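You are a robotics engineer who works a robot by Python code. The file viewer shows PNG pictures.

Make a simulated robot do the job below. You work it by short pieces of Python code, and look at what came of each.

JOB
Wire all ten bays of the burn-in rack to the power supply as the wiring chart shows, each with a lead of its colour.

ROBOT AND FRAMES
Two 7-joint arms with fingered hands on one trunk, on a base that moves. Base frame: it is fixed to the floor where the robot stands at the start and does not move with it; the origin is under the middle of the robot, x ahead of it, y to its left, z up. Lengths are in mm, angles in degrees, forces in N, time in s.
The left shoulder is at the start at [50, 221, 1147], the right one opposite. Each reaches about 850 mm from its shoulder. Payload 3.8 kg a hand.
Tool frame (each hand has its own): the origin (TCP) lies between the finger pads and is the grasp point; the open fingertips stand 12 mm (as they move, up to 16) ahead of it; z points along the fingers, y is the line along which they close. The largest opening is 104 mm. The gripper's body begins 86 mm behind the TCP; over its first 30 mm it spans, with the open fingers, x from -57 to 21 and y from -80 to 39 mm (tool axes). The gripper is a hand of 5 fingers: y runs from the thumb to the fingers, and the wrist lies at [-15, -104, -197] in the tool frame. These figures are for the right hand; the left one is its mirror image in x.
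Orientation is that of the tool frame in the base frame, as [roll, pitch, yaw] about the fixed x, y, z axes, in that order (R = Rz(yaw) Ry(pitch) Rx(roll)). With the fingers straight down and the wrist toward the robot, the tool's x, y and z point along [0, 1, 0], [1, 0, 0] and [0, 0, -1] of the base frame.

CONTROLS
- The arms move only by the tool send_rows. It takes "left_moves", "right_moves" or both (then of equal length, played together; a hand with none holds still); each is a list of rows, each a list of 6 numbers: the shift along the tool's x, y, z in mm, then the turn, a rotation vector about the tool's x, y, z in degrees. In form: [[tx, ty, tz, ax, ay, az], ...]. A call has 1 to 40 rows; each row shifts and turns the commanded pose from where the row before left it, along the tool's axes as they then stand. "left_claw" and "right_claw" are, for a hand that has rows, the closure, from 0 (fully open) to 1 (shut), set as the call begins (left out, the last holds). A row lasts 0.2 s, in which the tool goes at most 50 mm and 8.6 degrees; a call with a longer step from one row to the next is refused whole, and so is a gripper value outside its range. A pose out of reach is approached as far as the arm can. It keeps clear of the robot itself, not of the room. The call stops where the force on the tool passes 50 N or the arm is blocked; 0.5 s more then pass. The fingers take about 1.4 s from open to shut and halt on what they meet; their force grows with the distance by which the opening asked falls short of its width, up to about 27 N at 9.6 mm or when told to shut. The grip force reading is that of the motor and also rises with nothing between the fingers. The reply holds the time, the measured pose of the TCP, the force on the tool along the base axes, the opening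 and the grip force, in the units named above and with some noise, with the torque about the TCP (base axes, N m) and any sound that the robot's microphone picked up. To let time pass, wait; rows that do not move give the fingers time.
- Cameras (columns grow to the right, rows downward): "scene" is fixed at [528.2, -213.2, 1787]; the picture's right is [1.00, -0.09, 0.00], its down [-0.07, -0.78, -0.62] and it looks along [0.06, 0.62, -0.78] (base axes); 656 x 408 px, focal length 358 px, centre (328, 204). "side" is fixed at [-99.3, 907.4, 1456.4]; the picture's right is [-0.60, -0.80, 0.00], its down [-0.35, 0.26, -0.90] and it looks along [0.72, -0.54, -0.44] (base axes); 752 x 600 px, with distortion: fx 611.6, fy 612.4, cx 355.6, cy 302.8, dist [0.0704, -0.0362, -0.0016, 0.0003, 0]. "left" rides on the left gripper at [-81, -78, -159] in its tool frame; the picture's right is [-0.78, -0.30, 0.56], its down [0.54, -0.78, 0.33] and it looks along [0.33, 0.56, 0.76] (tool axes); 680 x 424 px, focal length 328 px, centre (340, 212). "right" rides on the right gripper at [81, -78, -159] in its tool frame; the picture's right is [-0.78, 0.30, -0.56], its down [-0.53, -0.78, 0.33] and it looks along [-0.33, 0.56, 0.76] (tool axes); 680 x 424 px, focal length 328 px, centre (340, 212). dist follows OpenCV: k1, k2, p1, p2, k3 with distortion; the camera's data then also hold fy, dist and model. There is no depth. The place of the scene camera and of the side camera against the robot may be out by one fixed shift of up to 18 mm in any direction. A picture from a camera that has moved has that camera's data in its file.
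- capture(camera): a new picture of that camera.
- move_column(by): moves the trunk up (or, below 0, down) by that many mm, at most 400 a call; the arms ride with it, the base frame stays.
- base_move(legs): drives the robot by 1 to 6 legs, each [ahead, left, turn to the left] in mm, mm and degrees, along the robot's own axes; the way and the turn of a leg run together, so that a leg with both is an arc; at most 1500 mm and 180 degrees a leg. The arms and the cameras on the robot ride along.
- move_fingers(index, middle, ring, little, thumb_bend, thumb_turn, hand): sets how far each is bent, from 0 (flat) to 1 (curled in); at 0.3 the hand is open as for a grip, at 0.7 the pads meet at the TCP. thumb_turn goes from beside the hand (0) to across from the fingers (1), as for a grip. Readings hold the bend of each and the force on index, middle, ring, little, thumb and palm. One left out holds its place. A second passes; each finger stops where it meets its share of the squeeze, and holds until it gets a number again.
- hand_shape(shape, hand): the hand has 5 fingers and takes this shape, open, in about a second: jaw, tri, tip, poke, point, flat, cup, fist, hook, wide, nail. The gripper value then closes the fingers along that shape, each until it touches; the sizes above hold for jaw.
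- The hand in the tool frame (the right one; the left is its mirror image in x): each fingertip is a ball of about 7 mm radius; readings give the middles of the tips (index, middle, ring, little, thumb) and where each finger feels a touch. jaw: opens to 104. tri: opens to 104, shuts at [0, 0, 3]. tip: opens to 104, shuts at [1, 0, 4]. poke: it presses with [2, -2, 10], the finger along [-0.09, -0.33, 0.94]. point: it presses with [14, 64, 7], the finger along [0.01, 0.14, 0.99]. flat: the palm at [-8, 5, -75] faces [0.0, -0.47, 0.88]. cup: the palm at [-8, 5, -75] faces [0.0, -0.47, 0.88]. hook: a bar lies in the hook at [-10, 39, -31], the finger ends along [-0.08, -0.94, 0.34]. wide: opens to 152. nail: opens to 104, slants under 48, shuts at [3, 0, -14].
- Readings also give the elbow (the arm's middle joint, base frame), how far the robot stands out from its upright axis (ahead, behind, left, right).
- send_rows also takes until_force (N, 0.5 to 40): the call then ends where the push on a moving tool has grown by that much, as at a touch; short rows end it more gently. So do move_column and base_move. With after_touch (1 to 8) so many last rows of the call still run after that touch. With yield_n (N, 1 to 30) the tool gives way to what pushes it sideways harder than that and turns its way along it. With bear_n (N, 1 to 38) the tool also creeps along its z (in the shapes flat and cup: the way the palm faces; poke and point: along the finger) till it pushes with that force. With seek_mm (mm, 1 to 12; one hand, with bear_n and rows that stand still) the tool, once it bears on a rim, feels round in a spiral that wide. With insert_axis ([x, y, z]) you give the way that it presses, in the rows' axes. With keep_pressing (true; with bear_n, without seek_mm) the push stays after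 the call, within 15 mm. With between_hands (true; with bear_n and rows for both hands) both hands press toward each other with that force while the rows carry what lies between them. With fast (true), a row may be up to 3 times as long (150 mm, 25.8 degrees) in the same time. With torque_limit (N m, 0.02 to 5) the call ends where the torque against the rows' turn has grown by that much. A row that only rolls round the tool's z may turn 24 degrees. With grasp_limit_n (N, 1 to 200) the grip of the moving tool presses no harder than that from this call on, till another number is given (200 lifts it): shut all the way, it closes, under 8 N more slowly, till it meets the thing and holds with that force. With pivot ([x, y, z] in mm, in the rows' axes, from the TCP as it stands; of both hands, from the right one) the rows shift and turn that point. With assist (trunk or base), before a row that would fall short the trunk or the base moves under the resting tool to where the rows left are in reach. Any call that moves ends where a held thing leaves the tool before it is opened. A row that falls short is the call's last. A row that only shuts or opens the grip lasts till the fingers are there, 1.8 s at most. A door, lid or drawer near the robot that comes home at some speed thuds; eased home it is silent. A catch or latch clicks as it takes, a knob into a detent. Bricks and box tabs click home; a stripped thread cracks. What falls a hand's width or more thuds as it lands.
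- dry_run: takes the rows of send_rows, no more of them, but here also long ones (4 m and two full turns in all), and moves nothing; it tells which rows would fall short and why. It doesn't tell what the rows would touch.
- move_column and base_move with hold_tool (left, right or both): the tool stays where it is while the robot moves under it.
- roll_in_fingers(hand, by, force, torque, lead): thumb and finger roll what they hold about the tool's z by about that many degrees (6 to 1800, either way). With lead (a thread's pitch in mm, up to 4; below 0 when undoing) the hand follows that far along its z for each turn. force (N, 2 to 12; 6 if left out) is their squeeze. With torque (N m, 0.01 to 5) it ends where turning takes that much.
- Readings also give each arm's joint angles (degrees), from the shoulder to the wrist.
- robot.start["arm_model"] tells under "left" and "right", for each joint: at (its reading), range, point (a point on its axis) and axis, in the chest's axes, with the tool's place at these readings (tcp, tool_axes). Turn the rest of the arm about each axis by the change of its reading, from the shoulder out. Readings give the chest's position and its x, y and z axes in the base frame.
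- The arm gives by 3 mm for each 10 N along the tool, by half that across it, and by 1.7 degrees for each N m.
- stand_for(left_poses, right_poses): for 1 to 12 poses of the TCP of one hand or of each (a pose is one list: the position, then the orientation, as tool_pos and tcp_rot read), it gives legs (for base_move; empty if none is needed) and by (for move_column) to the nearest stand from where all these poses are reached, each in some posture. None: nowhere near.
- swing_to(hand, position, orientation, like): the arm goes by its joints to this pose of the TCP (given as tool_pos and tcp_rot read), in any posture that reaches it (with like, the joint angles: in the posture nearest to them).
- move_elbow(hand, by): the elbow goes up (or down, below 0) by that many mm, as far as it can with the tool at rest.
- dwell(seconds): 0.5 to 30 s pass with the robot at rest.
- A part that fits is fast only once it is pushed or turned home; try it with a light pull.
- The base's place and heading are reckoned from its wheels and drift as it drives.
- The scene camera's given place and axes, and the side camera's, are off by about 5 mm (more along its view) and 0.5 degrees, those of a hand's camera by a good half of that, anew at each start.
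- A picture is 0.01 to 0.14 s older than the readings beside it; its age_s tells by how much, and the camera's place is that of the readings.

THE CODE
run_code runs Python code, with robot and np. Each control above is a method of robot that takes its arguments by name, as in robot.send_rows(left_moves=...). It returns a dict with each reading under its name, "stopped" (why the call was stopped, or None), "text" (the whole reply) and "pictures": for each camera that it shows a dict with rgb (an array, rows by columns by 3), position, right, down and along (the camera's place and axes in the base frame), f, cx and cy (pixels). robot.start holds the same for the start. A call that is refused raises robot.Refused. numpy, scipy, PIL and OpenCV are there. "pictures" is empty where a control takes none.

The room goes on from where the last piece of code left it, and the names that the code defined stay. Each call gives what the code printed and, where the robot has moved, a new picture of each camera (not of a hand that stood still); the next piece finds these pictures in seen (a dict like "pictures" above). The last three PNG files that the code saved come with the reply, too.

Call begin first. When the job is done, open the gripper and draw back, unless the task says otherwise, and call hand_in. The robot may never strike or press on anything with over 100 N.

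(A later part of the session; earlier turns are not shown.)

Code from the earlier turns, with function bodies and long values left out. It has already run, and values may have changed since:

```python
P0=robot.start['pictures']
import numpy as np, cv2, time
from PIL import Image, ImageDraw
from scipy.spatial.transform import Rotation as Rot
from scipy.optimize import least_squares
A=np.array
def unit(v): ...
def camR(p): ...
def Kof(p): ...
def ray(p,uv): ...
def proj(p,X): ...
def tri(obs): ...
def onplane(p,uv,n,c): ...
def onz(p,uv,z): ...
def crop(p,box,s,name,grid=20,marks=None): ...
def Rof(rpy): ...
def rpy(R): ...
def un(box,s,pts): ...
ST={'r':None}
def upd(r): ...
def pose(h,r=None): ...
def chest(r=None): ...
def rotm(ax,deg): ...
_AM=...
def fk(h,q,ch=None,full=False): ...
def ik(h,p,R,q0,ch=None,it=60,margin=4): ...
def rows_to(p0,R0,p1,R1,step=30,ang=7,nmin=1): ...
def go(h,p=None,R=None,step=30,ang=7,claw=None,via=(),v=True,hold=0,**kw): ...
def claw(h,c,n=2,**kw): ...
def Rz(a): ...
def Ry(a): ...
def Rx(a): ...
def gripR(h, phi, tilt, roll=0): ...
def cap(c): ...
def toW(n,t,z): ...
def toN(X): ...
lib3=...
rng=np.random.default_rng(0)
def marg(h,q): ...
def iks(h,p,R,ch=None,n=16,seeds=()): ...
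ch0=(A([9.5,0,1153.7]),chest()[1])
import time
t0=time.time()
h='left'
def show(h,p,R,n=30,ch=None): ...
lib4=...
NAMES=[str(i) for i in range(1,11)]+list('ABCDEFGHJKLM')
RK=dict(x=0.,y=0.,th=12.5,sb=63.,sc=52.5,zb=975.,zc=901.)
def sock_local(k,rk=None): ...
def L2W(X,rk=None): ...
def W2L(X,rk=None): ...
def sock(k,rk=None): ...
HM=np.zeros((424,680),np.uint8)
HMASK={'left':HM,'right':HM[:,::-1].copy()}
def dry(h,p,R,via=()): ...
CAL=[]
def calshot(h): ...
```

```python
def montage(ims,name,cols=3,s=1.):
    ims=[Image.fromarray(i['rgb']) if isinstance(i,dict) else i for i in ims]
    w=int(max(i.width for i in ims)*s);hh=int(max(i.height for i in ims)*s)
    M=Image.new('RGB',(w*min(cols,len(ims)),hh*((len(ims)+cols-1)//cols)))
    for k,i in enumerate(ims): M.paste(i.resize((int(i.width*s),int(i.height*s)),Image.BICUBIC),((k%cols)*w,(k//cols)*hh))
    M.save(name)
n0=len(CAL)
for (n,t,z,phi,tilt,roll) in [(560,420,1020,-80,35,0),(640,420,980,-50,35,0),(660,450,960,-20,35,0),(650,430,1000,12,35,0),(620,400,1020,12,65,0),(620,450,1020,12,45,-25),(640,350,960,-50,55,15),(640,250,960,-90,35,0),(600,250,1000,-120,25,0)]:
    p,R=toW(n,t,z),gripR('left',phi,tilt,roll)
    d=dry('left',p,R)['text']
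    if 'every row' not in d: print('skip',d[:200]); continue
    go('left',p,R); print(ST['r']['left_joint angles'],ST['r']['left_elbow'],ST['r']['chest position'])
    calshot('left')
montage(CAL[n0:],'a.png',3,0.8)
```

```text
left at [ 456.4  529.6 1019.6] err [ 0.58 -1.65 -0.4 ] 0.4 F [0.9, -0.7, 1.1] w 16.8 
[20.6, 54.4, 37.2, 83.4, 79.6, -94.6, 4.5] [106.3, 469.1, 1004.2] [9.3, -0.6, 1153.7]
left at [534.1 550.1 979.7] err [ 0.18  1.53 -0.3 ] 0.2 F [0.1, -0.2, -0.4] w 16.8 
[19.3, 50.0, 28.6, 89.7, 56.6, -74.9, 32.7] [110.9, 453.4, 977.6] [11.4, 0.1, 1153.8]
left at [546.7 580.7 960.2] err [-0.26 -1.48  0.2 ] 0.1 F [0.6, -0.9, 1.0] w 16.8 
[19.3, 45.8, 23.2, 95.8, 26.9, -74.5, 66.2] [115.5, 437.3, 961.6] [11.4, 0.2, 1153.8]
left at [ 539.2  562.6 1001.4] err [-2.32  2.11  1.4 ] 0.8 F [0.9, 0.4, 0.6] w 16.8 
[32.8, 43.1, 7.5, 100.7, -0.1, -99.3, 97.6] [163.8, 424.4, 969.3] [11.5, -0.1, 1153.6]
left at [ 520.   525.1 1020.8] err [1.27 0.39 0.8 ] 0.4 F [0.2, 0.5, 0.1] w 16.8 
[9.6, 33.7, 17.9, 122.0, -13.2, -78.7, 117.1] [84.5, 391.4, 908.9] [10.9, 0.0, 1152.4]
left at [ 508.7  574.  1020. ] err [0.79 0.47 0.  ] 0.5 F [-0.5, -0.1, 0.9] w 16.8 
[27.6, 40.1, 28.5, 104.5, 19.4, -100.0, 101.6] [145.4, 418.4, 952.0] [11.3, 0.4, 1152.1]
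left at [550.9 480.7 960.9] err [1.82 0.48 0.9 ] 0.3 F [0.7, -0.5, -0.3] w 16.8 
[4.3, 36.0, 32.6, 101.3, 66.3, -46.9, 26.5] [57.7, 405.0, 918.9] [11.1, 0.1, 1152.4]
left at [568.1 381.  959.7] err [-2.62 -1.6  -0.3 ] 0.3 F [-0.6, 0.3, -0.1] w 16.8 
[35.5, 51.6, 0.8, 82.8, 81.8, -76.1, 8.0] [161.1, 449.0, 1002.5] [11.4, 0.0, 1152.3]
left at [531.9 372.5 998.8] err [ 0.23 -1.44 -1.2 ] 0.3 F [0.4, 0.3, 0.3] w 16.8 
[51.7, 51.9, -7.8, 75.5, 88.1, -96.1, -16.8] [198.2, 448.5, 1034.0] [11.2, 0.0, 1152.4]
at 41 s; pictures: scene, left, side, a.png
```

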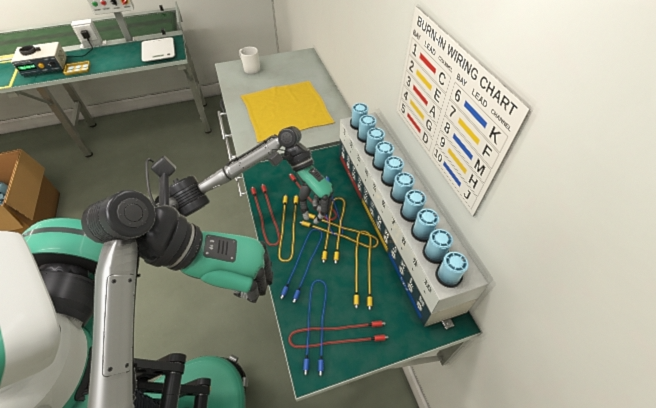

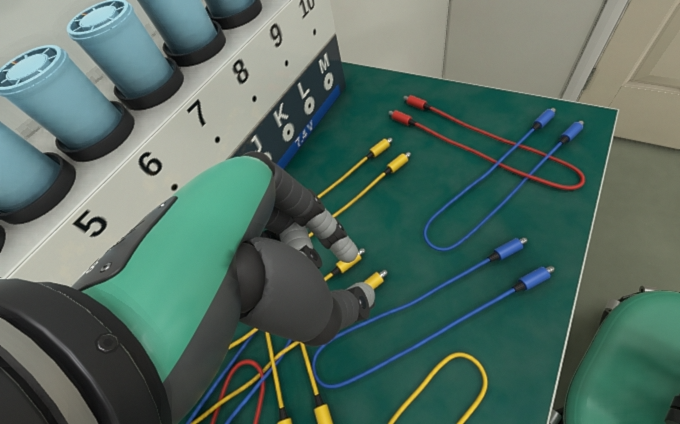

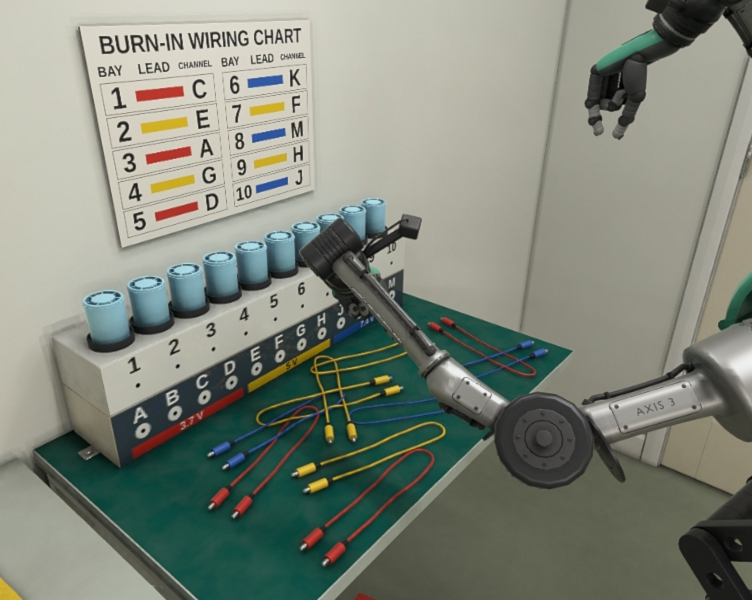

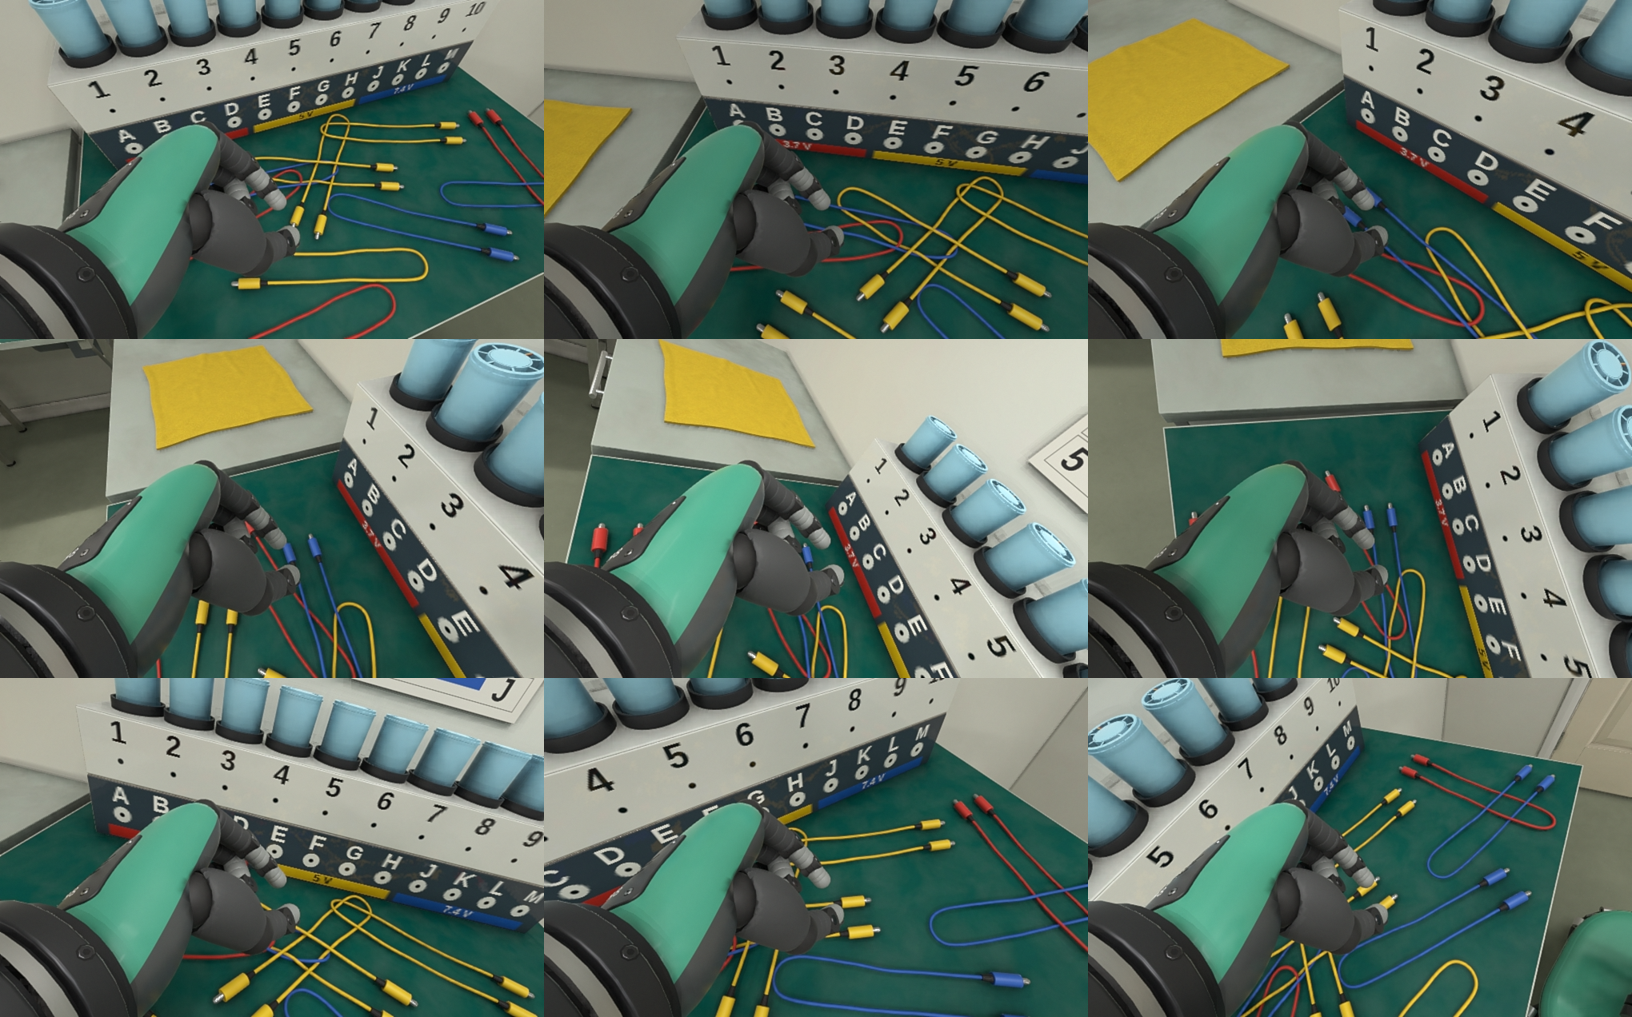

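```python
lib5=r'''
MOUNT={'left':np.zeros(6),'right':np.zeros(6)}
def fixcam(p,m=None):
    # camera with the mount correction (shift in camera axes mm, turn deg)
    m=MOUNT[p['cam']] if m is None else m
    R=camR(p); R2=R@Rot.from_rotvec(m[3:6],degrees=True).as_matrix()
    q=dict(p); q['position']=A(p['position'])+R@m[:3]; q['right'],q['down'],q['along']=R2.T; q['raw']=p
    return q
def rectify(p,o,u,v,nu,nv,res):
    # plane patch: origin o (centre), axes u (right), v (down)
    a=(np.arange(nu)-(nu-1)/2)*res;b=(np.arange(nv)-(nv-1)/2)*res
    X=o+a[None,:,None]*u+b[:,None,None]*v
    uv=proj(p,X.reshape(-1,3)).reshape(nv,nu,2).astype(np.float32)
    return cv2.remap(p['rgb'],uv[...,0],uv[...,1],cv2.INTER_CUBIC)
def tmpl(bay,res=.5):
    n=int(13/res) if not bay else int(8/res); y,x=np.mgrid[-n:n+1,-n:n+1]*res; r=np.hypot(x,y)
    T=np.where(r<3,20,200) if bay else np.where(r<3,20,np.where(r<11,200,50))
    return cv2.GaussianBlur(T.astype(np.float32),(0,0),1./res)
TM={True:tmpl(True),False:tmpl(False)}
def detect(p,win=10,rk=None,thr=.75,keys=None):
    rk=rk or RK; out={}; R=Rz(rk['th']); u=-R[:,1]; v=A([0,0,-1.]); H,W=p['rgb'].shape[:2]
    for k in keys or NAMES:
        S=sock(k,rk); d=S-p['position']
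        if d@camR(p)[:,2]<50 or unit(d)@R[:,0]<.22: continue
        uv=proj(p,[S+a*u+b*v for a in(-12,12) for b in(-12,12)])
        if uv.min()<2 or uv[:,0].max()>W-3 or uv[:,1].max()>H-3: continue
        if p.get('cam') in HMASK and HMASK[p['cam']][uv[:,1].astype(int),uv[:,0].astype(int)].any(): continue
        T=TM[k.isdigit()]; n=T.shape[0]+int(4*win)
        g=rectify(p,S,u,v,n,n,.5).astype(np.float32).mean(2)
        c=cv2.matchTemplate(g,T,cv2.TM_CCOEFF_NORMED); j,i=np.unravel_index(c.argmax(),c.shape)
        if c.max()<thr or min(i,j)==0 or max(i,j)==c.shape[0]-1: continue
        di=.5*(c[j,i-1]-c[j,i+1])/(c[j,i-1]-2*c[j,i]+c[j,i+1]); dj=.5*(c[j-1,i]-c[j+1,i])/(c[j-1,i]-2*c[j,i]+c[j+1,i])
        m=(c.shape[0]-1)/2
        out[k]=proj(p,S+u*(i+di-m)*.5+v*(j+dj-m)*.5)
    return out
'''
exec(lib5)
keys=['x','y','th','sb','sc','zb','zc','dn','dt']; RK['dn']=0.;RK['dt']=0.
def BA(pics,hands,win,perview=False):
    obs=[detect(fixcam(p),win) for p in pics]
    def unpack(x):
        rk=dict(zip(keys,x[:9])); return rk,{h:x[9+6*i:15+6*i] for i,h in enumerate(hands)},x[9+6*len(hands):].reshape(-1,6)
    def f(x,split=False):
        rk,m,pv=unpack(x); r=[]
        for i,(p,o) in enumerate(zip(pics,obs)):
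            if not o: r.append(np.zeros(0)); continue
            q=fixcam(p,m[p['cam']]+(pv[i] if perview else 0))
            r.append((proj(q,[sock(k,rk) for k in o])-A(list(o.values()))).ravel())
        if split: return r
        r=[v/.3 for v in r]
        r+=[m[h]/A([5,5,5,.6,.6,.6]) for h in hands]
        if perview: r.append((pv/A([.5,.5,.5,.1,.1,.1])).ravel())
        return np.concatenate(r)
    x0=np.r_[[RK[k] for k in keys],np.concatenate([MOUNT[h] for h in hands]),np.zeros(6*len(pics) if perview else 0)]
    s=least_squares(f,x0,loss='soft_l1',f_scale=2)
    rk,m,pv=unpack(s.x); RK.update(rk); MOUNT.update(m)
    print({k:round(v,2) for k,v in rk.items()},m)
    print([(len(r)//2,round(float(np.sqrt((r**2).mean())),2) if len(r) else 0) for r in f(s.x,True)])
    if perview: print(pv)
    return obs
L=[p for p in CAL if p['cam']=='left']
BA(L,['left'],12);BA(L,['left'],5);obs=BA(L,['left'],4,True)
```

```text
{'x': np.float64(726.02), 'y': np.float64(439.32), 'th': np.float64(12.98), 'sb': np.float64(64.55), 'sc': np.float64(53.76), 'zb': np.float64(961.47), 'zc': np.float64(885.74), 'dn': np.float64(0.88), 'dt': np.float64(-0.28)} {'left': array([-4.28,  2.92, -0.62,  0.05,  0.07,  0.14])}
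[(14, 0.64), (13, 0.41), (15, 0.44), (12, 0.93), (10, 0.23), (9, 1.94), (9, 0.31), (10, 0.55), (17, 0.6), (11, 0.45), (7, 0.24)]
{'x': np.float64(726.02), 'y': np.float64(439.22), 'th': np.float64(12.98), 'sb': np.float64(64.55), 'sc': np.float64(53.74), 'zb': np.float64(961.26), 'zc': np.float64(885.69), 'dn': np.float64(0.77), 'dt': np.float64(-0.2)} {'left': array([-4.32,  2.95, -0.87,  0.04,  0.06,  0.17])}
[(15, 0.68), (14, 0.42), (18, 0.49), (13, 0.92), (10, 0.29), (9, 2.01), (10, 0.35), (11, 0.44), (16, 0.64), (12, 0.51), (6, 0.35)]
{'x': np.float64(727.64), 'y': np.float64(438.83), 'th': np.float64(12.94), 'sb': np.float64(64.86), 'sc': np.float64(53.92), 'zb': np.float64(961.36), 'zc': np.float64(885.62), 'dn': np.float64(0.29), 'dt': np.float64(0.06)} {'left': array([-2.83,  1.62, -2.13, -0.05, -0.1 ,  0.19])}
[(15, 0.05), (14, 0.05), (18, 0.04), (13, 0.05), (10, 0.04), (9, 0.09), (10, 0.06), (11, 0.04), (16, 0.05), (12, 0.05), (6, 0.04)]
[[ 0.2  -0.23 -0.17  0.12  0.12 -0.05]
 [ 0.06 -0.21  0.32  0.02 -0.04 -0.01]
 [-0.23 -0.13 -0.26  0.02 -0.09  0.08]
 [ 0.24  0.04 -0.18 -0.    0.07 -0.01]
 [-0.21  0.19  0.31 -0.03 -0.05 -0.02]
 [-0.45 -0.99  0.23  0.13 -0.08 -0.02]
 [ 0.07  0.06 -0.58 -0.03  0.04 -0.02]
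 [ 0.29  0.3   0.06 -0.02  0.07  0.05]
 [ 0.19  0.59  0.89 -0.12 -0.   -0.04]
 [-0.21  0.06 -0.65 -0.02 -0.04  0.05]
 [ 0.    0.13  0.07 -0.04  0.01 -0.01]]
at 41 s; pictures: none, as the robot has not moved
```

```python
lib6=r'''
def pnp(p,win=5,rk=None):
    # camera refined against the rack (small correction of the pose)
    q=fixcam(p); o=detect(q,win,rk)
    if len(o)<4: q['n']=len(o); return q
    S=A([sock(k,rk) for k in o]);U=A(list(o.values()));m0=MOUNT[p['cam']]
    s=least_squares(lambda x:np.r_[((proj(fixcam(p,m0+x),S)-U)/.1).ravel(),x/A([1,1,1,.2,.2,.2])],np.zeros(6),loss='soft_l1',f_scale=2)
    q=fixcam(p,m0+s.x); q['n']=len(o); q['dx']=s.x; return q
'''
exec(lib6)
Lq=[pnp(p) for p in L]
crop(Lq[3],(380,320,660,424),5,'a.png',grid=10)
crop(Lq[9],(60,330,340,424),5,'b.png',grid=10)
crop(Lq[9],(330,160,610,350),5,'c.png',grid=10)
```

```text
at 41 s; pictures: a.png, b.png, c.png
```

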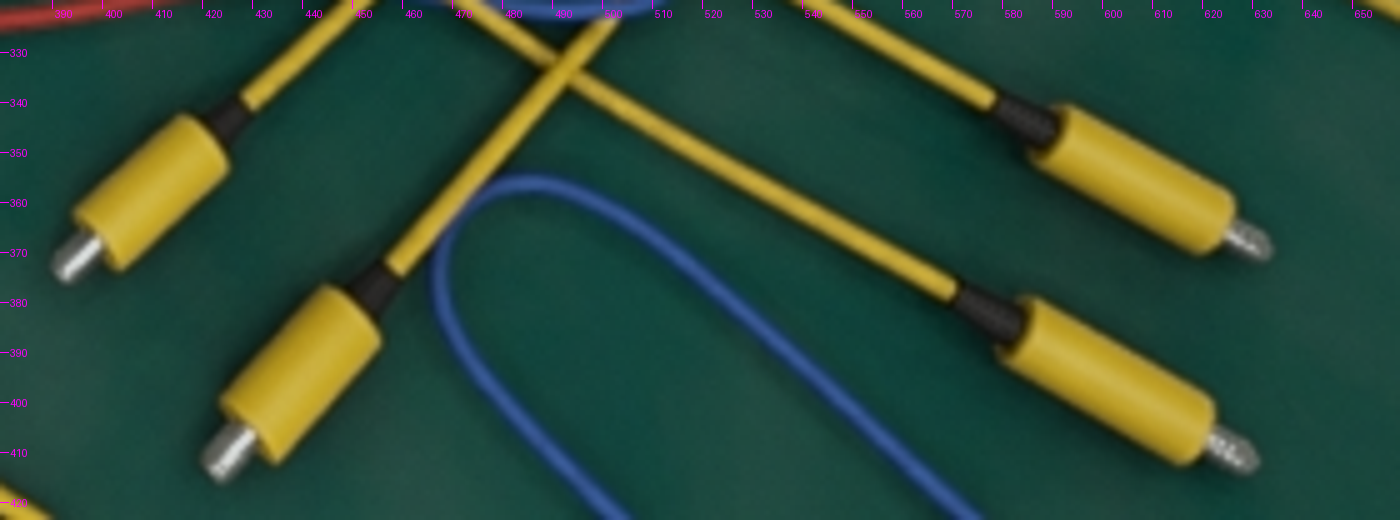

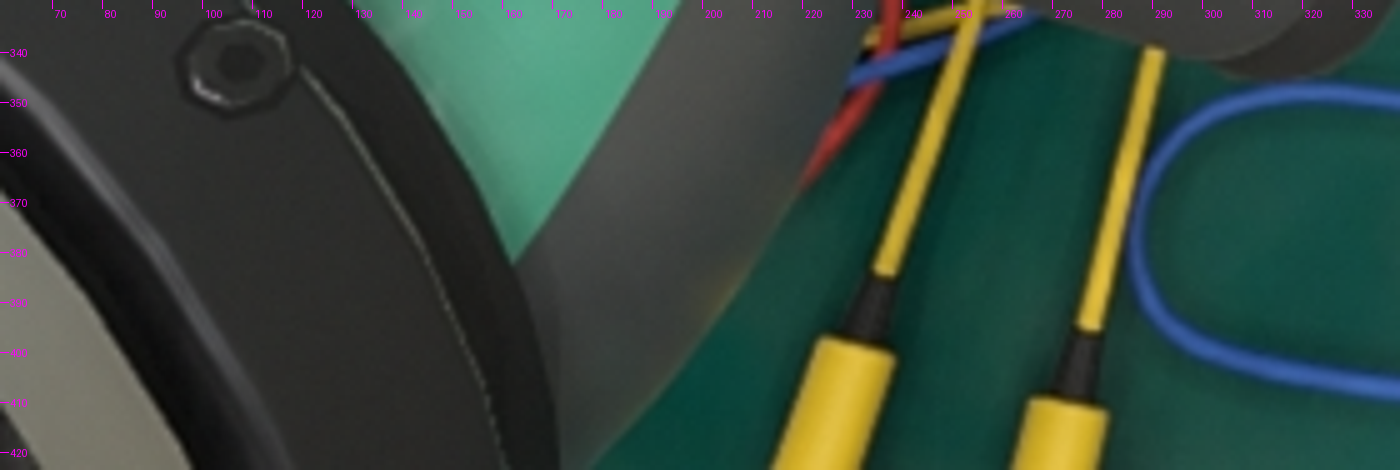

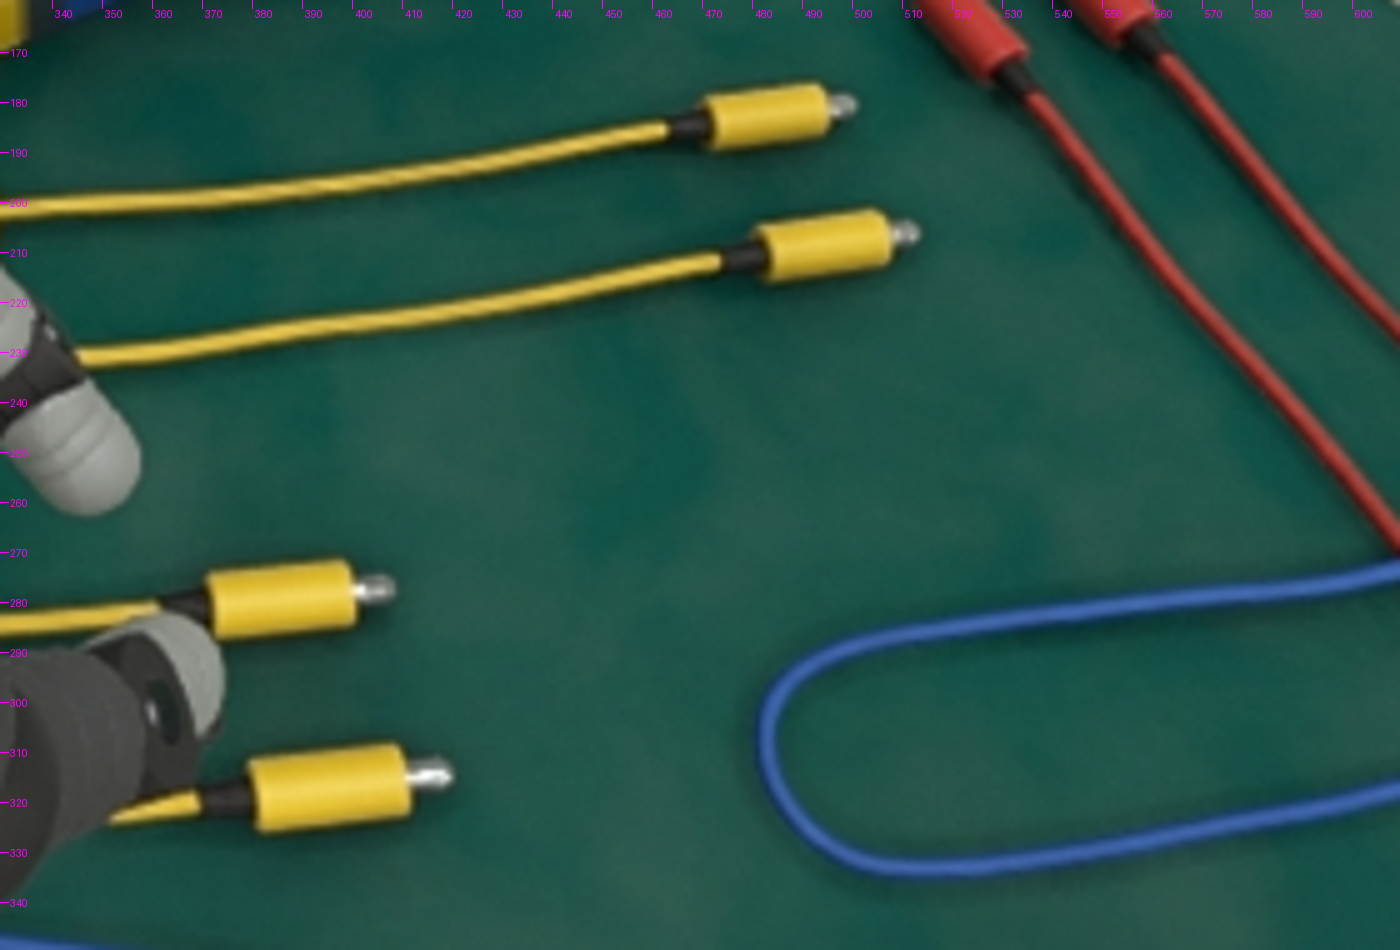

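```python
lib7=r'''
PR,PL,PIN=7.,28.,11.
def colmap(rgb,col):
    f=rgb.astype(np.float32); R,G,B=f[...,0],f[...,1],f[...,2]
    if col=='y': return (np.minimum(R,G*1.2)-B+15)/120.
    if col=='r': return (R-np.maximum(G,B)+30)/130.*((G<.6*R+25)|(R<70))
    return (B-G+6)/56.
def circ(c,a,r,n=16):
    u=unit(np.cross(a,[.31,.17,.93]));v=np.cross(a,u);t=np.arange(n)*2*np.pi/n
    return c+r*(np.cos(t)[:,None]*u+np.sin(t)[:,None]*v)
def hull(p,c,a,r,s0,s1):
    uv=proj(p,np.r_[circ(c+a*s0,a,r),circ(c+a*s1,a,r)])
    return uv[cv2.convexHull(uv.astype(np.float32),returnPoints=False)[:,0]]
def sdist(Hh,pts):
    e=np.roll(Hh,-1,0)-Hh; n=np.stack([e[:,1],-e[:,0]],1); n/=np.linalg.norm(n,axis=1)[:,None]+1e-9
    if ((Hh.mean(0)-Hh)*n).sum(1).mean()>0: n=-n
    return (pts@n.T-(Hh*n).sum(1)).max(1)
def dirv(az,el): az,el=np.radians([az,el]); return A([np.cos(az)*np.cos(el),np.sin(az)*np.cos(el),np.sin(el)])
def roi(p,c,a,col,pad=5):
    Hh=hull(p,c,a,PR,-PL/2,PL/2); H,W=p['rgb'].shape[:2]
    if (c-p['position'])@p['along']<40: return None
    lo=np.floor(Hh.min(0)-pad).astype(int);hi=np.ceil(Hh.max(0)+pad).astype(int)
    if Hh.min()<1 or Hh[:,0].max()>W-2 or Hh[:,1].max()>H-2: return None
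    lo=np.maximum(lo,0);hi=np.minimum(hi,[W-1,H-1])
    y,x=np.mgrid[lo[1]:hi[1]+1,lo[0]:hi[0]+1]; pts=np.stack([x.ravel(),y.ravel()],1)
    pts=pts[sdist(Hh,pts)<pad]
    val=colmap(p['rgb'][pts[:,1],pts[:,0]],col)
    return pts,val
def fitplug(pics,c,az,col,z=None,dims=False,el=0.,free_el=False,it=3,v=False):
    c=A(c,float).copy()
    if z is not None: c[2]=z
    x=np.r_[c,az,el,PR,PL]; fr=[0,1,3]+([2] if z is None else [])+([4] if free_el else [])+([5,6] if dims else [])
    for k in range(it):
        D=[]
        for p in pics:
            o=roi(p,x[:3],dirv(x[3],x[4]),col,6 if k==0 else 3)
            if o is None: continue
            if p.get('cam') in HMASK and HMASK[p['cam']][o[0][:,1],o[0][:,0]].any(): continue
            ins=sdist(hull(p,x[:3],dirv(x[3],x[4]),PR,-PL/2,PL/2),o[0])<-1
            ref=max(.5,np.percentile(o[1][ins],60)*.85) if ins.any() else 1
            D.append((p,o[0],np.clip(o[1]/ref,0,1)))
        if not D: return None
        bl=[1.5,.7,.5,.5,.5][k]
        def f(y):
            xx=x.copy();xx[fr]=y;a=dirv(xx[3],xx[4])
            return np.concatenate([1/(1+np.exp(np.clip(sdist(hull(p,xx[:3],a,xx[5],-xx[6]/2,xx[6]/2),pts)/bl,-30,30)))-val for p,pts,val in D])
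        s=least_squares(f,x[fr],diff_step=None,x_scale=1,max_nfev=25); x[fr]=s.x
    return dict(c=x[:3],az=x[3],el=x[4],r=x[5],L=x[6],n=len(D),rms=float(np.sqrt((s.fun**2).mean())),col=col)
def drawplug(p,pl,box=None,s=5,name=None,pad=45):
    a=pl['a'] if 'a' in pl else dirv(pl['az'],pl['el']);c=pl['c']
    if box is None:
        u=proj(p,c); box=(u[0]-pad,u[1]-pad,u[0]+pad,u[1]+pad)
    box=[int(round(b)) for b in box]; im=crop(p,box,s,None,grid=0); d=ImageDraw.Draw(im)
    for Hh in (hull(p,c,a,PR,-PL/2,PL/2),hull(p,c,a,2.75,PL/2,PL/2+PIN)):
        q=(Hh-box[:2]+.5)*s; d.line([tuple(v) for v in np.r_[q,q[:1]]],fill=(255,0,255))
    if name: im.save(name)
    return im
'''
exec(lib7)
for uv,az in [((395,317),-97),((385,279),-97),((482,183),-90),((494,208),-90)]:
    c=onz(Lq[9],uv,852); pl=fitplug(Lq,c,az,'y',dims=True,free_el=True,it=4); print(pl)
    if uv[0]==395: pl0=pl
PR,PL=pl0['r'],pl0['L']
montage([drawplug(p,pl0,pad=35) for p in [Lq[i] for i in (1,2,3,8,9,10)]],'a.png',3)
```

```text
{'c': array([561.95, 341.28, 852.  ]), 'az': np.float64(-108.70334749772309), 'el': np.float64(15.286284691980722), 'r': np.float64(6.220585149948138), 'L': np.float64(24.432728371505483), 'n': 4, 'rms': 0.07740575160906778, 'col': 'y'}
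{'c': array([597.22, 335.67, 851.44]), 'az': np.float64(-106.50166217718979), 'el': np.float64(5.79038148459397), 'r': np.float64(6.207465224515042), 'L': np.float64(24.397382238723747), 'n': 5, 'rms': 0.08831028174212759, 'col': 'y'}
{'c': array([672.67, 186.75, 851.28]), 'az': np.float64(-91.7404333069862), 'el': np.float64(-7.990856421778864), 'r': np.float64(6.208783945742536), 'L': np.float64(24.025305873797688), 'n': 6, 'rms': 0.08741582945960759, 'col': 'y'}
{'c': array([636.69, 195.11, 852.18]), 'az': np.float64(-90.24614839474852), 'el': np.float64(-12.416493389974919), 'r': np.float64(6.329604899268248), 'L': np.float64(24.46126248506469), 'n': 5, 'rms': 0.0665558334203585, 'col': 'y'}
at 41 s; pictures: a.png
```

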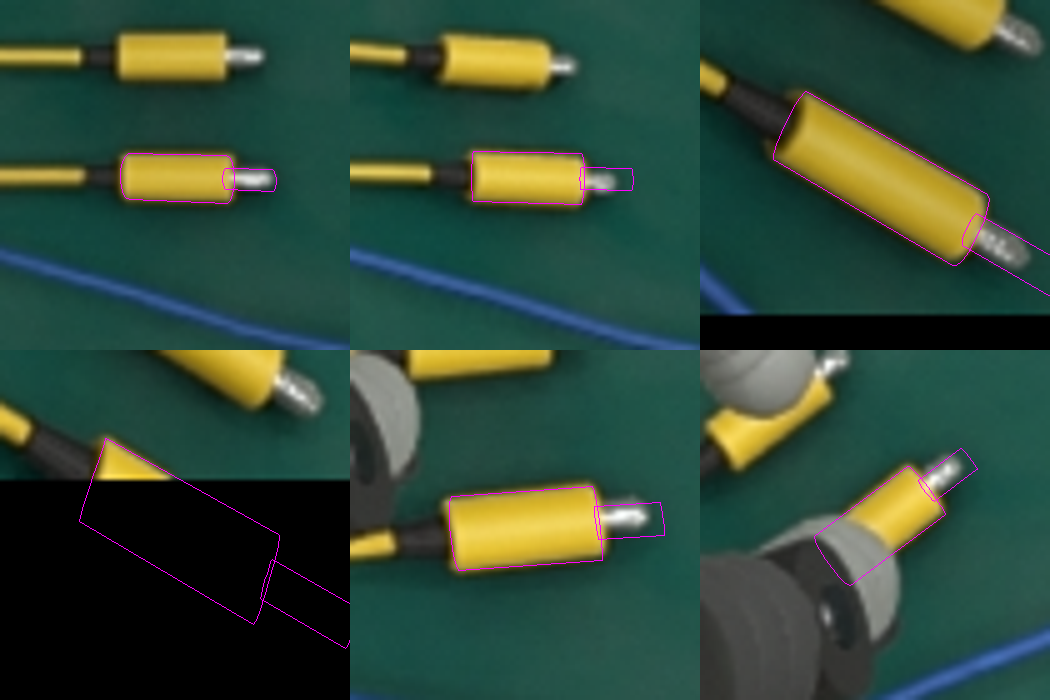

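```python
PR,PL,PIN=6.2,24.5,9.5
for uv,az in [((395,317),-97),((385,279),-97),((482,183),-90),((494,208),-90)]:
    c=onz(Lq[9],uv,852); pl=fitplug(Lq,c,az,'y',dims=True,it=4); print(pl)
    if uv[0]==395: pl0=pl
montage([drawplug(p,pl0,pad=35) for p in [Lq[i] for i in (1,2,3,9)]],'a.png',4)
ZT=845.6;ZP=851.7
def ortho(p,z=848,res=.6,rk=None,box=(-370,10,-410,410)):
    # top view, rack up, rack frame (n from the face, t to the left)
    rk=rk or RK; R=Rz(rk['th']); o=L2W([(box[0]+box[1])/2,(box[2]+box[3])/2,z],rk)
    nu=int((box[3]-box[2])/res);nv=int((box[1]-box[0])/res)
    im=Image.fromarray(rectify(p,o,-R[:,1],-R[:,0],nu,nv,res)); d=ImageDraw.Draw(im)
    for t in range(-400,401,50): X=(box[3]-t)/res; d.line([X,0,X,8],fill=(255,0,255)); d.text((X+2,8),str(t),fill=(255,0,255))
    for n in range(-400,1,50): Y=(box[1]-n)/res; d.line([0,Y,8,Y],fill=(255,0,255)); d.text((10,Y-5),str(n),fill=(255,0,255))
    return im
ortho(Lq[1]).save('b.png')
crop(Lq[3],(330,200,680,424),4,'c.png')
```

```text
{'c': array([562.07, 341.08, 851.7 ]), 'az': np.float64(-101.54402449120734), 'el': np.float64(0.0), 'r': np.float64(6.163365052453109), 'L': np.float64(24.084903838328138), 'n': 4, 'rms': 0.10492479288036975, 'col': 'y'}
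{'c': array([597.24, 335.61, 851.39]), 'az': np.float64(-102.72837300894612), 'el': np.float64(0.0), 'r': np.float64(6.176887373414312), 'L': np.float64(24.138440629328507), 'n': 5, 'rms': 0.10006385855607092, 'col': 'y'}
{'c': array([672.86, 186.69, 851.06]), 'az': np.float64(-98.65398941641793), 'el': np.float64(0.0), 'r': np.float64(6.099323020635144), 'L': np.float64(23.443938658319016), 'n': 6, 'rms': 0.10215126716456323, 'col': 'y'}
{'c': array([636.97, 194.98, 851.73]), 'az': np.float64(-98.19569227927485), 'el': np.float64(0.0), 'r': np.float64(6.194367021015146), 'L': np.float64(23.76028559351768), 'n': 5, 'rms': 0.08850919521824335, 'col': 'y'}
at 41 s; pictures: a.png, b.png, c.png
```

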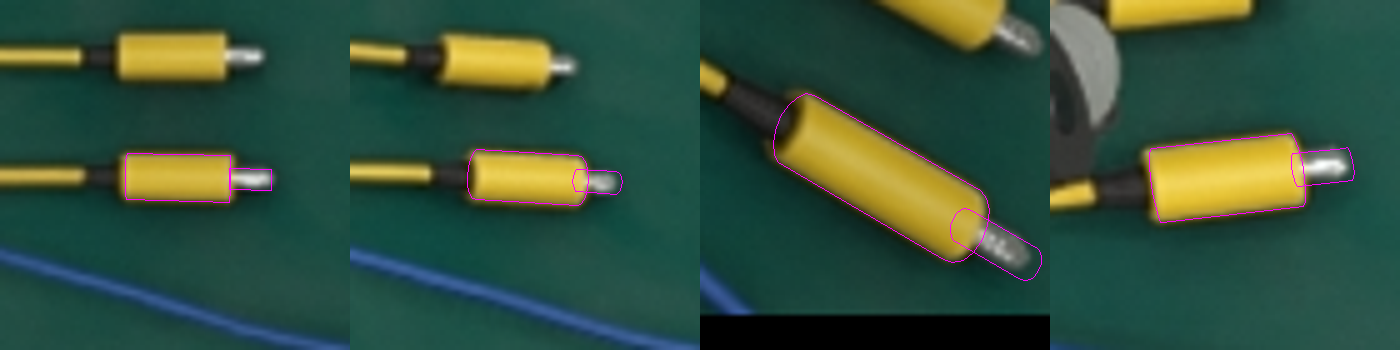

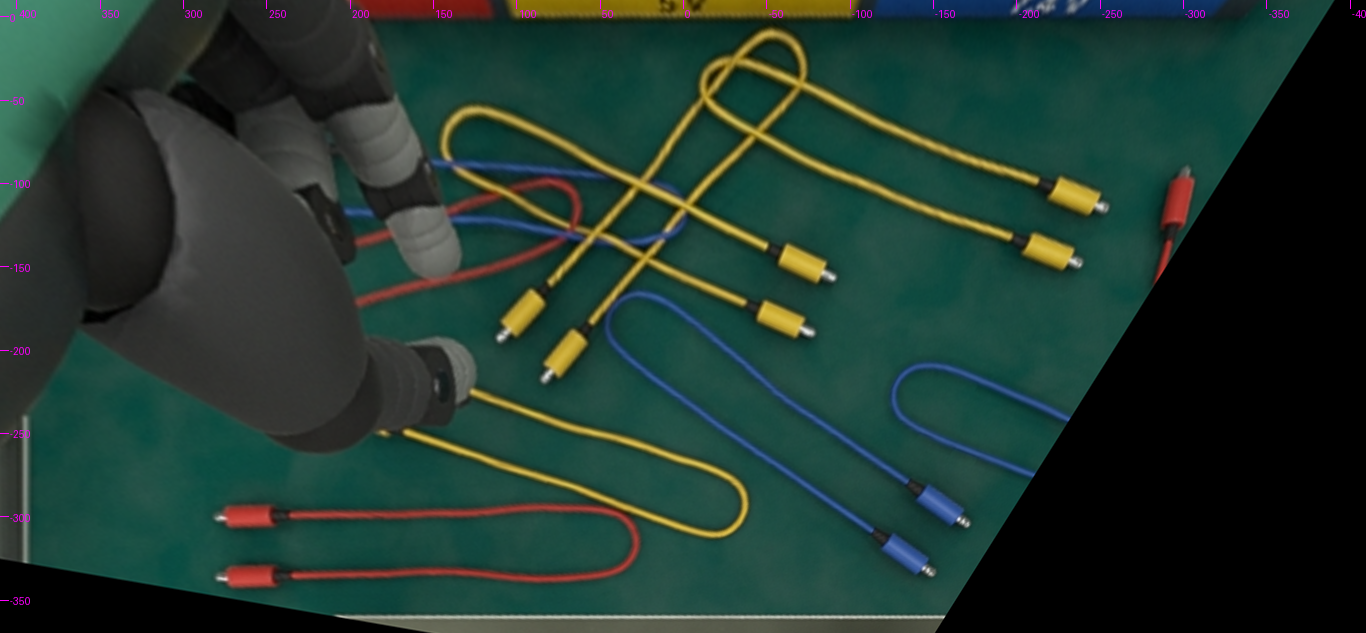

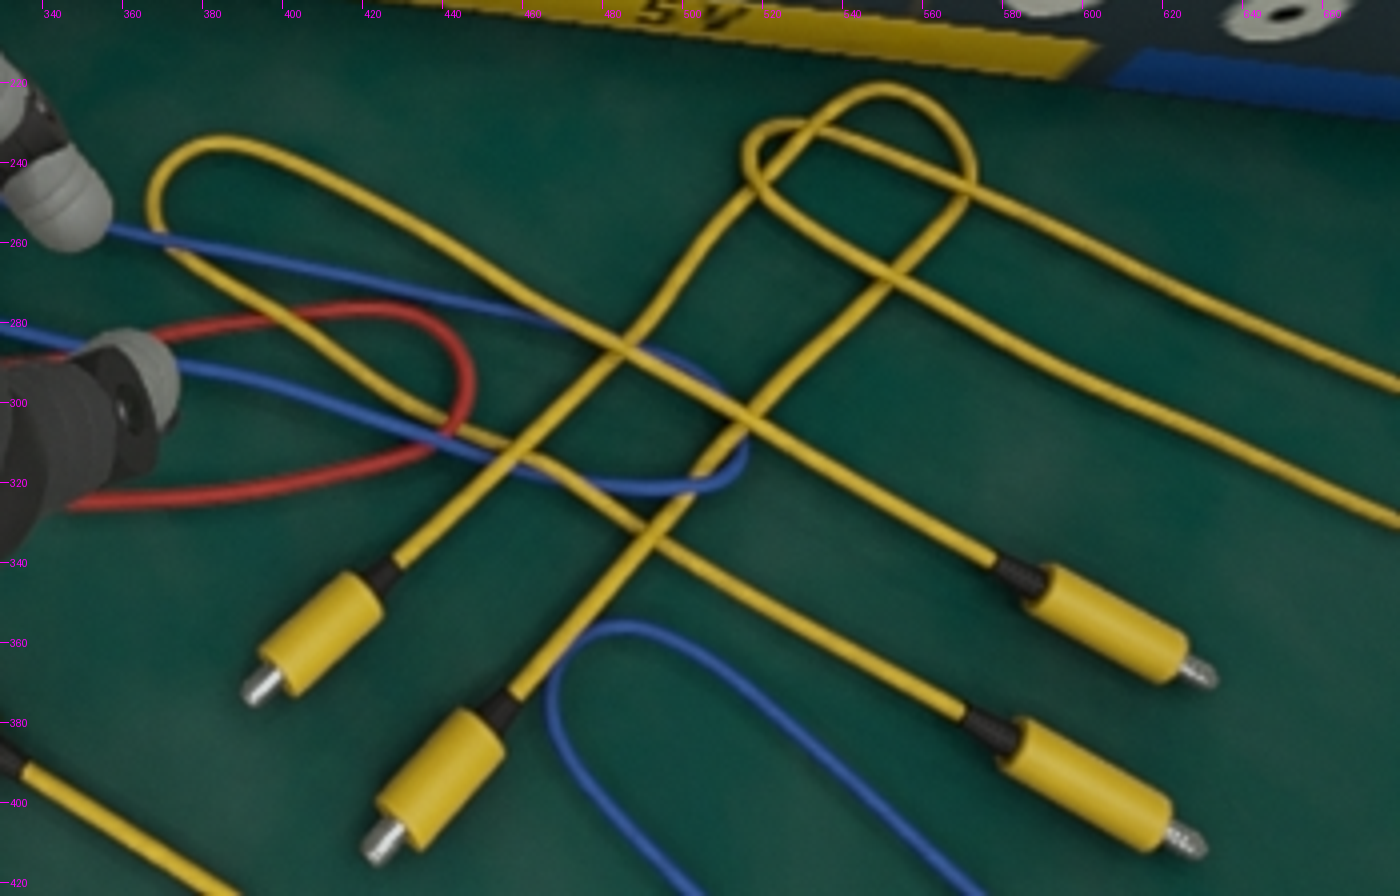

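```python
PR,PL,PIN=6.1,24.,9.5
def base(): return A(ST['r']['robot x, y, heading'],float)
def B2W(X): b=base(); return Rz(b[2])@A(X,float)+[b[0],b[1],0]
def W2B(X): b=base(); return Rz(-b[2])@(A(X,float)-[b[0],b[1],0])
def parkpose(h):
    s=1 if h=='left' else -1
    return B2W([430,s*260,1060]),gripR(h,base()[2]-s*75,30)
go('left',*parkpose('left')); print(ST['r']['left_joint angles'],ST['r']['left_elbow'])
show('right',*parkpose('right'))
```

```text
left at [ 426.1  257.1 1061.1] err [-0.65  1.25  1.1 ] 0.5 F [-0.3, 0.0, 0.8] w 16.8 
[13.8, 58.6, 22.7, 137.6, 70.1, -88.1, 60.7] [91.8, 474.2, 1008.9]
[-27.  77.  55. 136.  81. -67.  64.] m 8 elbow [  40. -512. 1104.]
[ 39. 121. -25. 136. 102. -32.  62.] m 8 elbow [   2. -478. 1282.]
[ 28. 137. -21. 136. 123. -18.  49.] m 8 elbow [   6. -428. 1351.]
[  19.   49.   22.  136. -114.   96. -125.] m 8 elbow [ 111. -450.  973.]
[  -7.   72.   38.  136. -102.   74. -117.] m 8 elbow [  54. -505. 1070.]
[  32.  130.  -22.  136.  -70.   25. -122.] m 8 elbow [   3. -454. 1320.]
[  48.  113.  -30.  136.  -85.   41. -115.] m 8 elbow [   6. -496. 1240.]
[  15.   56.   23.  136. -110.   90. -122.] m 8 elbow [  95. -469.  995.]
[  27.   34.   21.  136.   56. -109.   48.] m 6 elbow [ 154. -392.  931.]
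[  27.   33.   21.  136.   56. -110.   48.] m 5 elbow [ 154. -390.  931.]
[-62.  80.  87. 136.  85. -60.  65.] m 4 elbow [  29. -514. 1138.]
[-62.  80.  87. 136.  85. -60.  65.] m 4 elbow [  29. -514. 1138.]
at 43 s; pictures: scene, left, side
```

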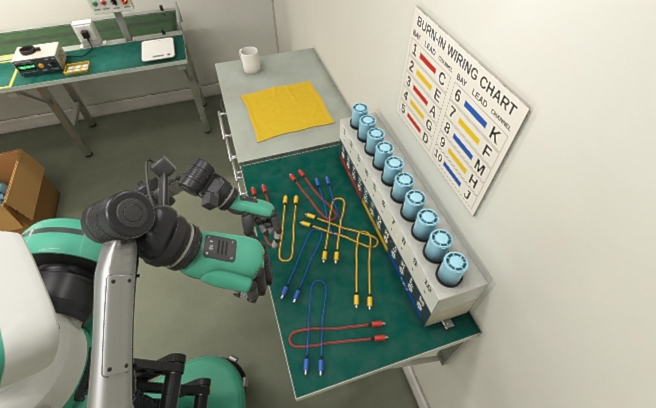

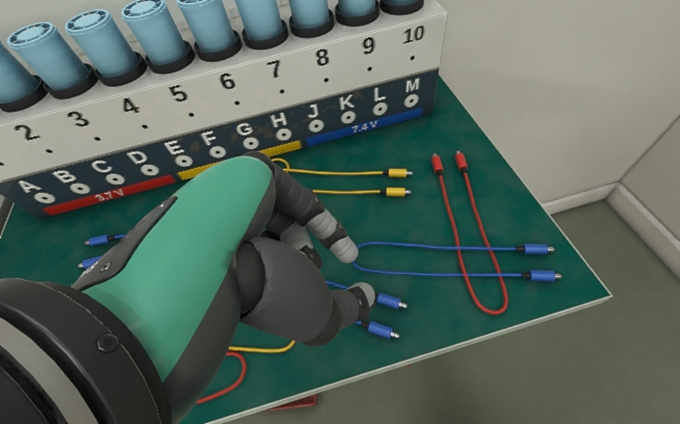

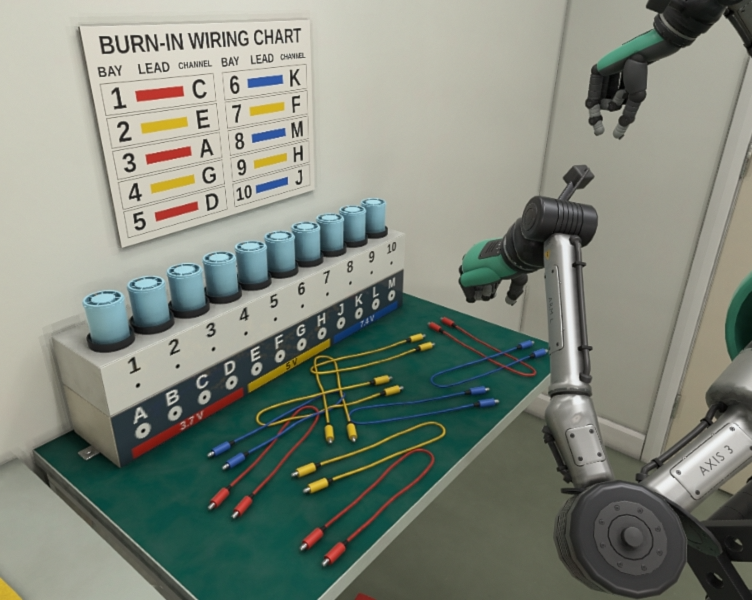

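```python
calshot('left')
p,R=pose('right'); print(dry('right',A([430,-200,1250]),R)['text'][:200])
go('right',[430,-200,1250],R)
pp,RR=parkpose('right')
r=upd(robot.swing_to(hand='right',position=[430,-260,1130],orientation=list(rpy(RR)),like=[14,59,23,137,70,-88,61]))
print(r['stopped'],r['right_joint angles'],r['right_tool_pos'],r['stands out'])
```

```text
every row is in reach
right fingertips at the last pose, as now bent (base frame): [[445.0, -199.0, 1245.0], [427.0, -208.0, 1296.0], [424.0, -224.0, 1304.0], [423.0, -235.0, 1311.0], [415.0, -199.0, 
right at [ 430.6 -198.  1248.9] err [ 0.6  2.  -1.1] 0.0 F [0.2, -0.4, 0.2] w 15.1 
None [8.1, 81.9, 31.7, 131.2, 87.8, -76.4, 65.7] [430.4, -260.5, 1128.5] [469.0, 316.0, 555.0, 583.0]
at 51 s; pictures: scene, right, side
```

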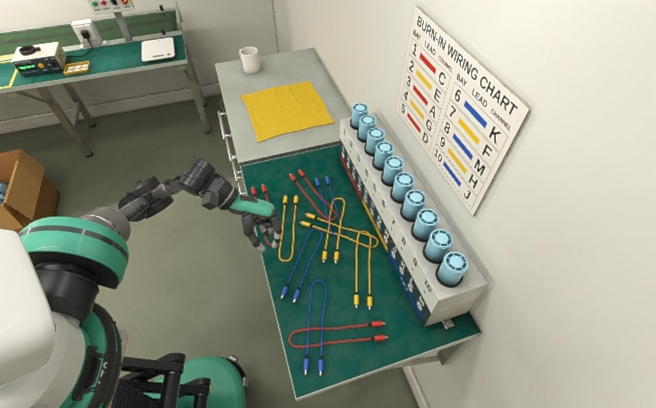

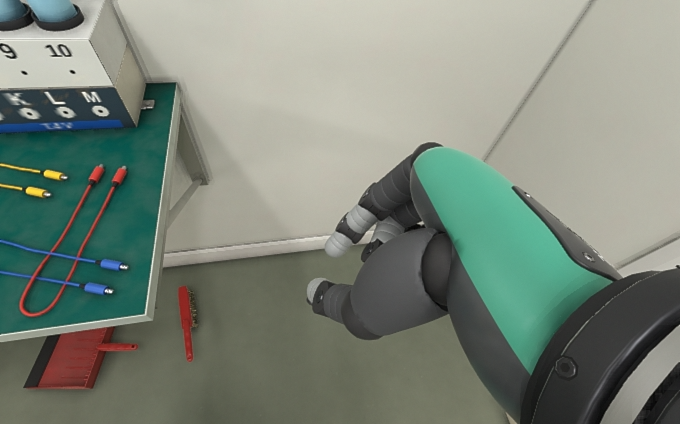

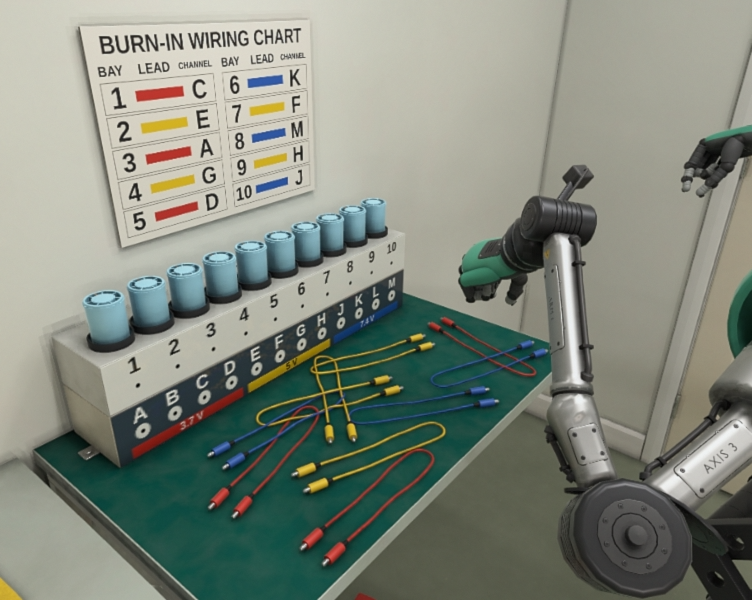

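```python
p=cap('right')
for uv in [(25,386),(92,390),(190,360),(137,348)]: print(uv,W2L(onz(p,uv,0)))
print('table corner',W2L(onz(p,(150,316),ZT)))
print('robot',W2L(B2W([0,0,0])))
s=seen['scene']
for z in (150,250,350): print('base front',z,onz(s,(246,382),z))
for z in (600,700,800): print('knee',z,onz(s,(186,357),z),onz(s,(208,383),z))
sd=seen['side']
print(tri([(s,(182,357)),(sd,(697,548))]))
crop(s,(60,300,300,408),5,'a.png')
```

```text
(25, 386) [-224.62  292.56    0.  ]
(92, 390) [-273.7    85.28    0.  ]
(190, 360) [-232.74 -219.54    0.  ]
(137, 348) [-161.  -37.    0.]
table corner [-353.77 -401.4   845.6 ]
robot [-811.25 -268.91    0.  ]
base front 150 [217.53 163.79 150.  ]
base front 250 [236.51 140.76 250.  ]
base front 350 [255.49 117.73 350.  ]
knee 600 [110.14 150.4  600.  ] [188.28  67.81 600.  ]
knee 700 [145.36 119.77 700.  ] [216.91  44.13 700.  ]
knee 800 [180.58  89.14 800.  ] [245.55  20.46 800.  ]
(array([138.45, 110.64, 726.7 ]), array([5.32, 5.32]))
at 51 s; pictures: a.png
```

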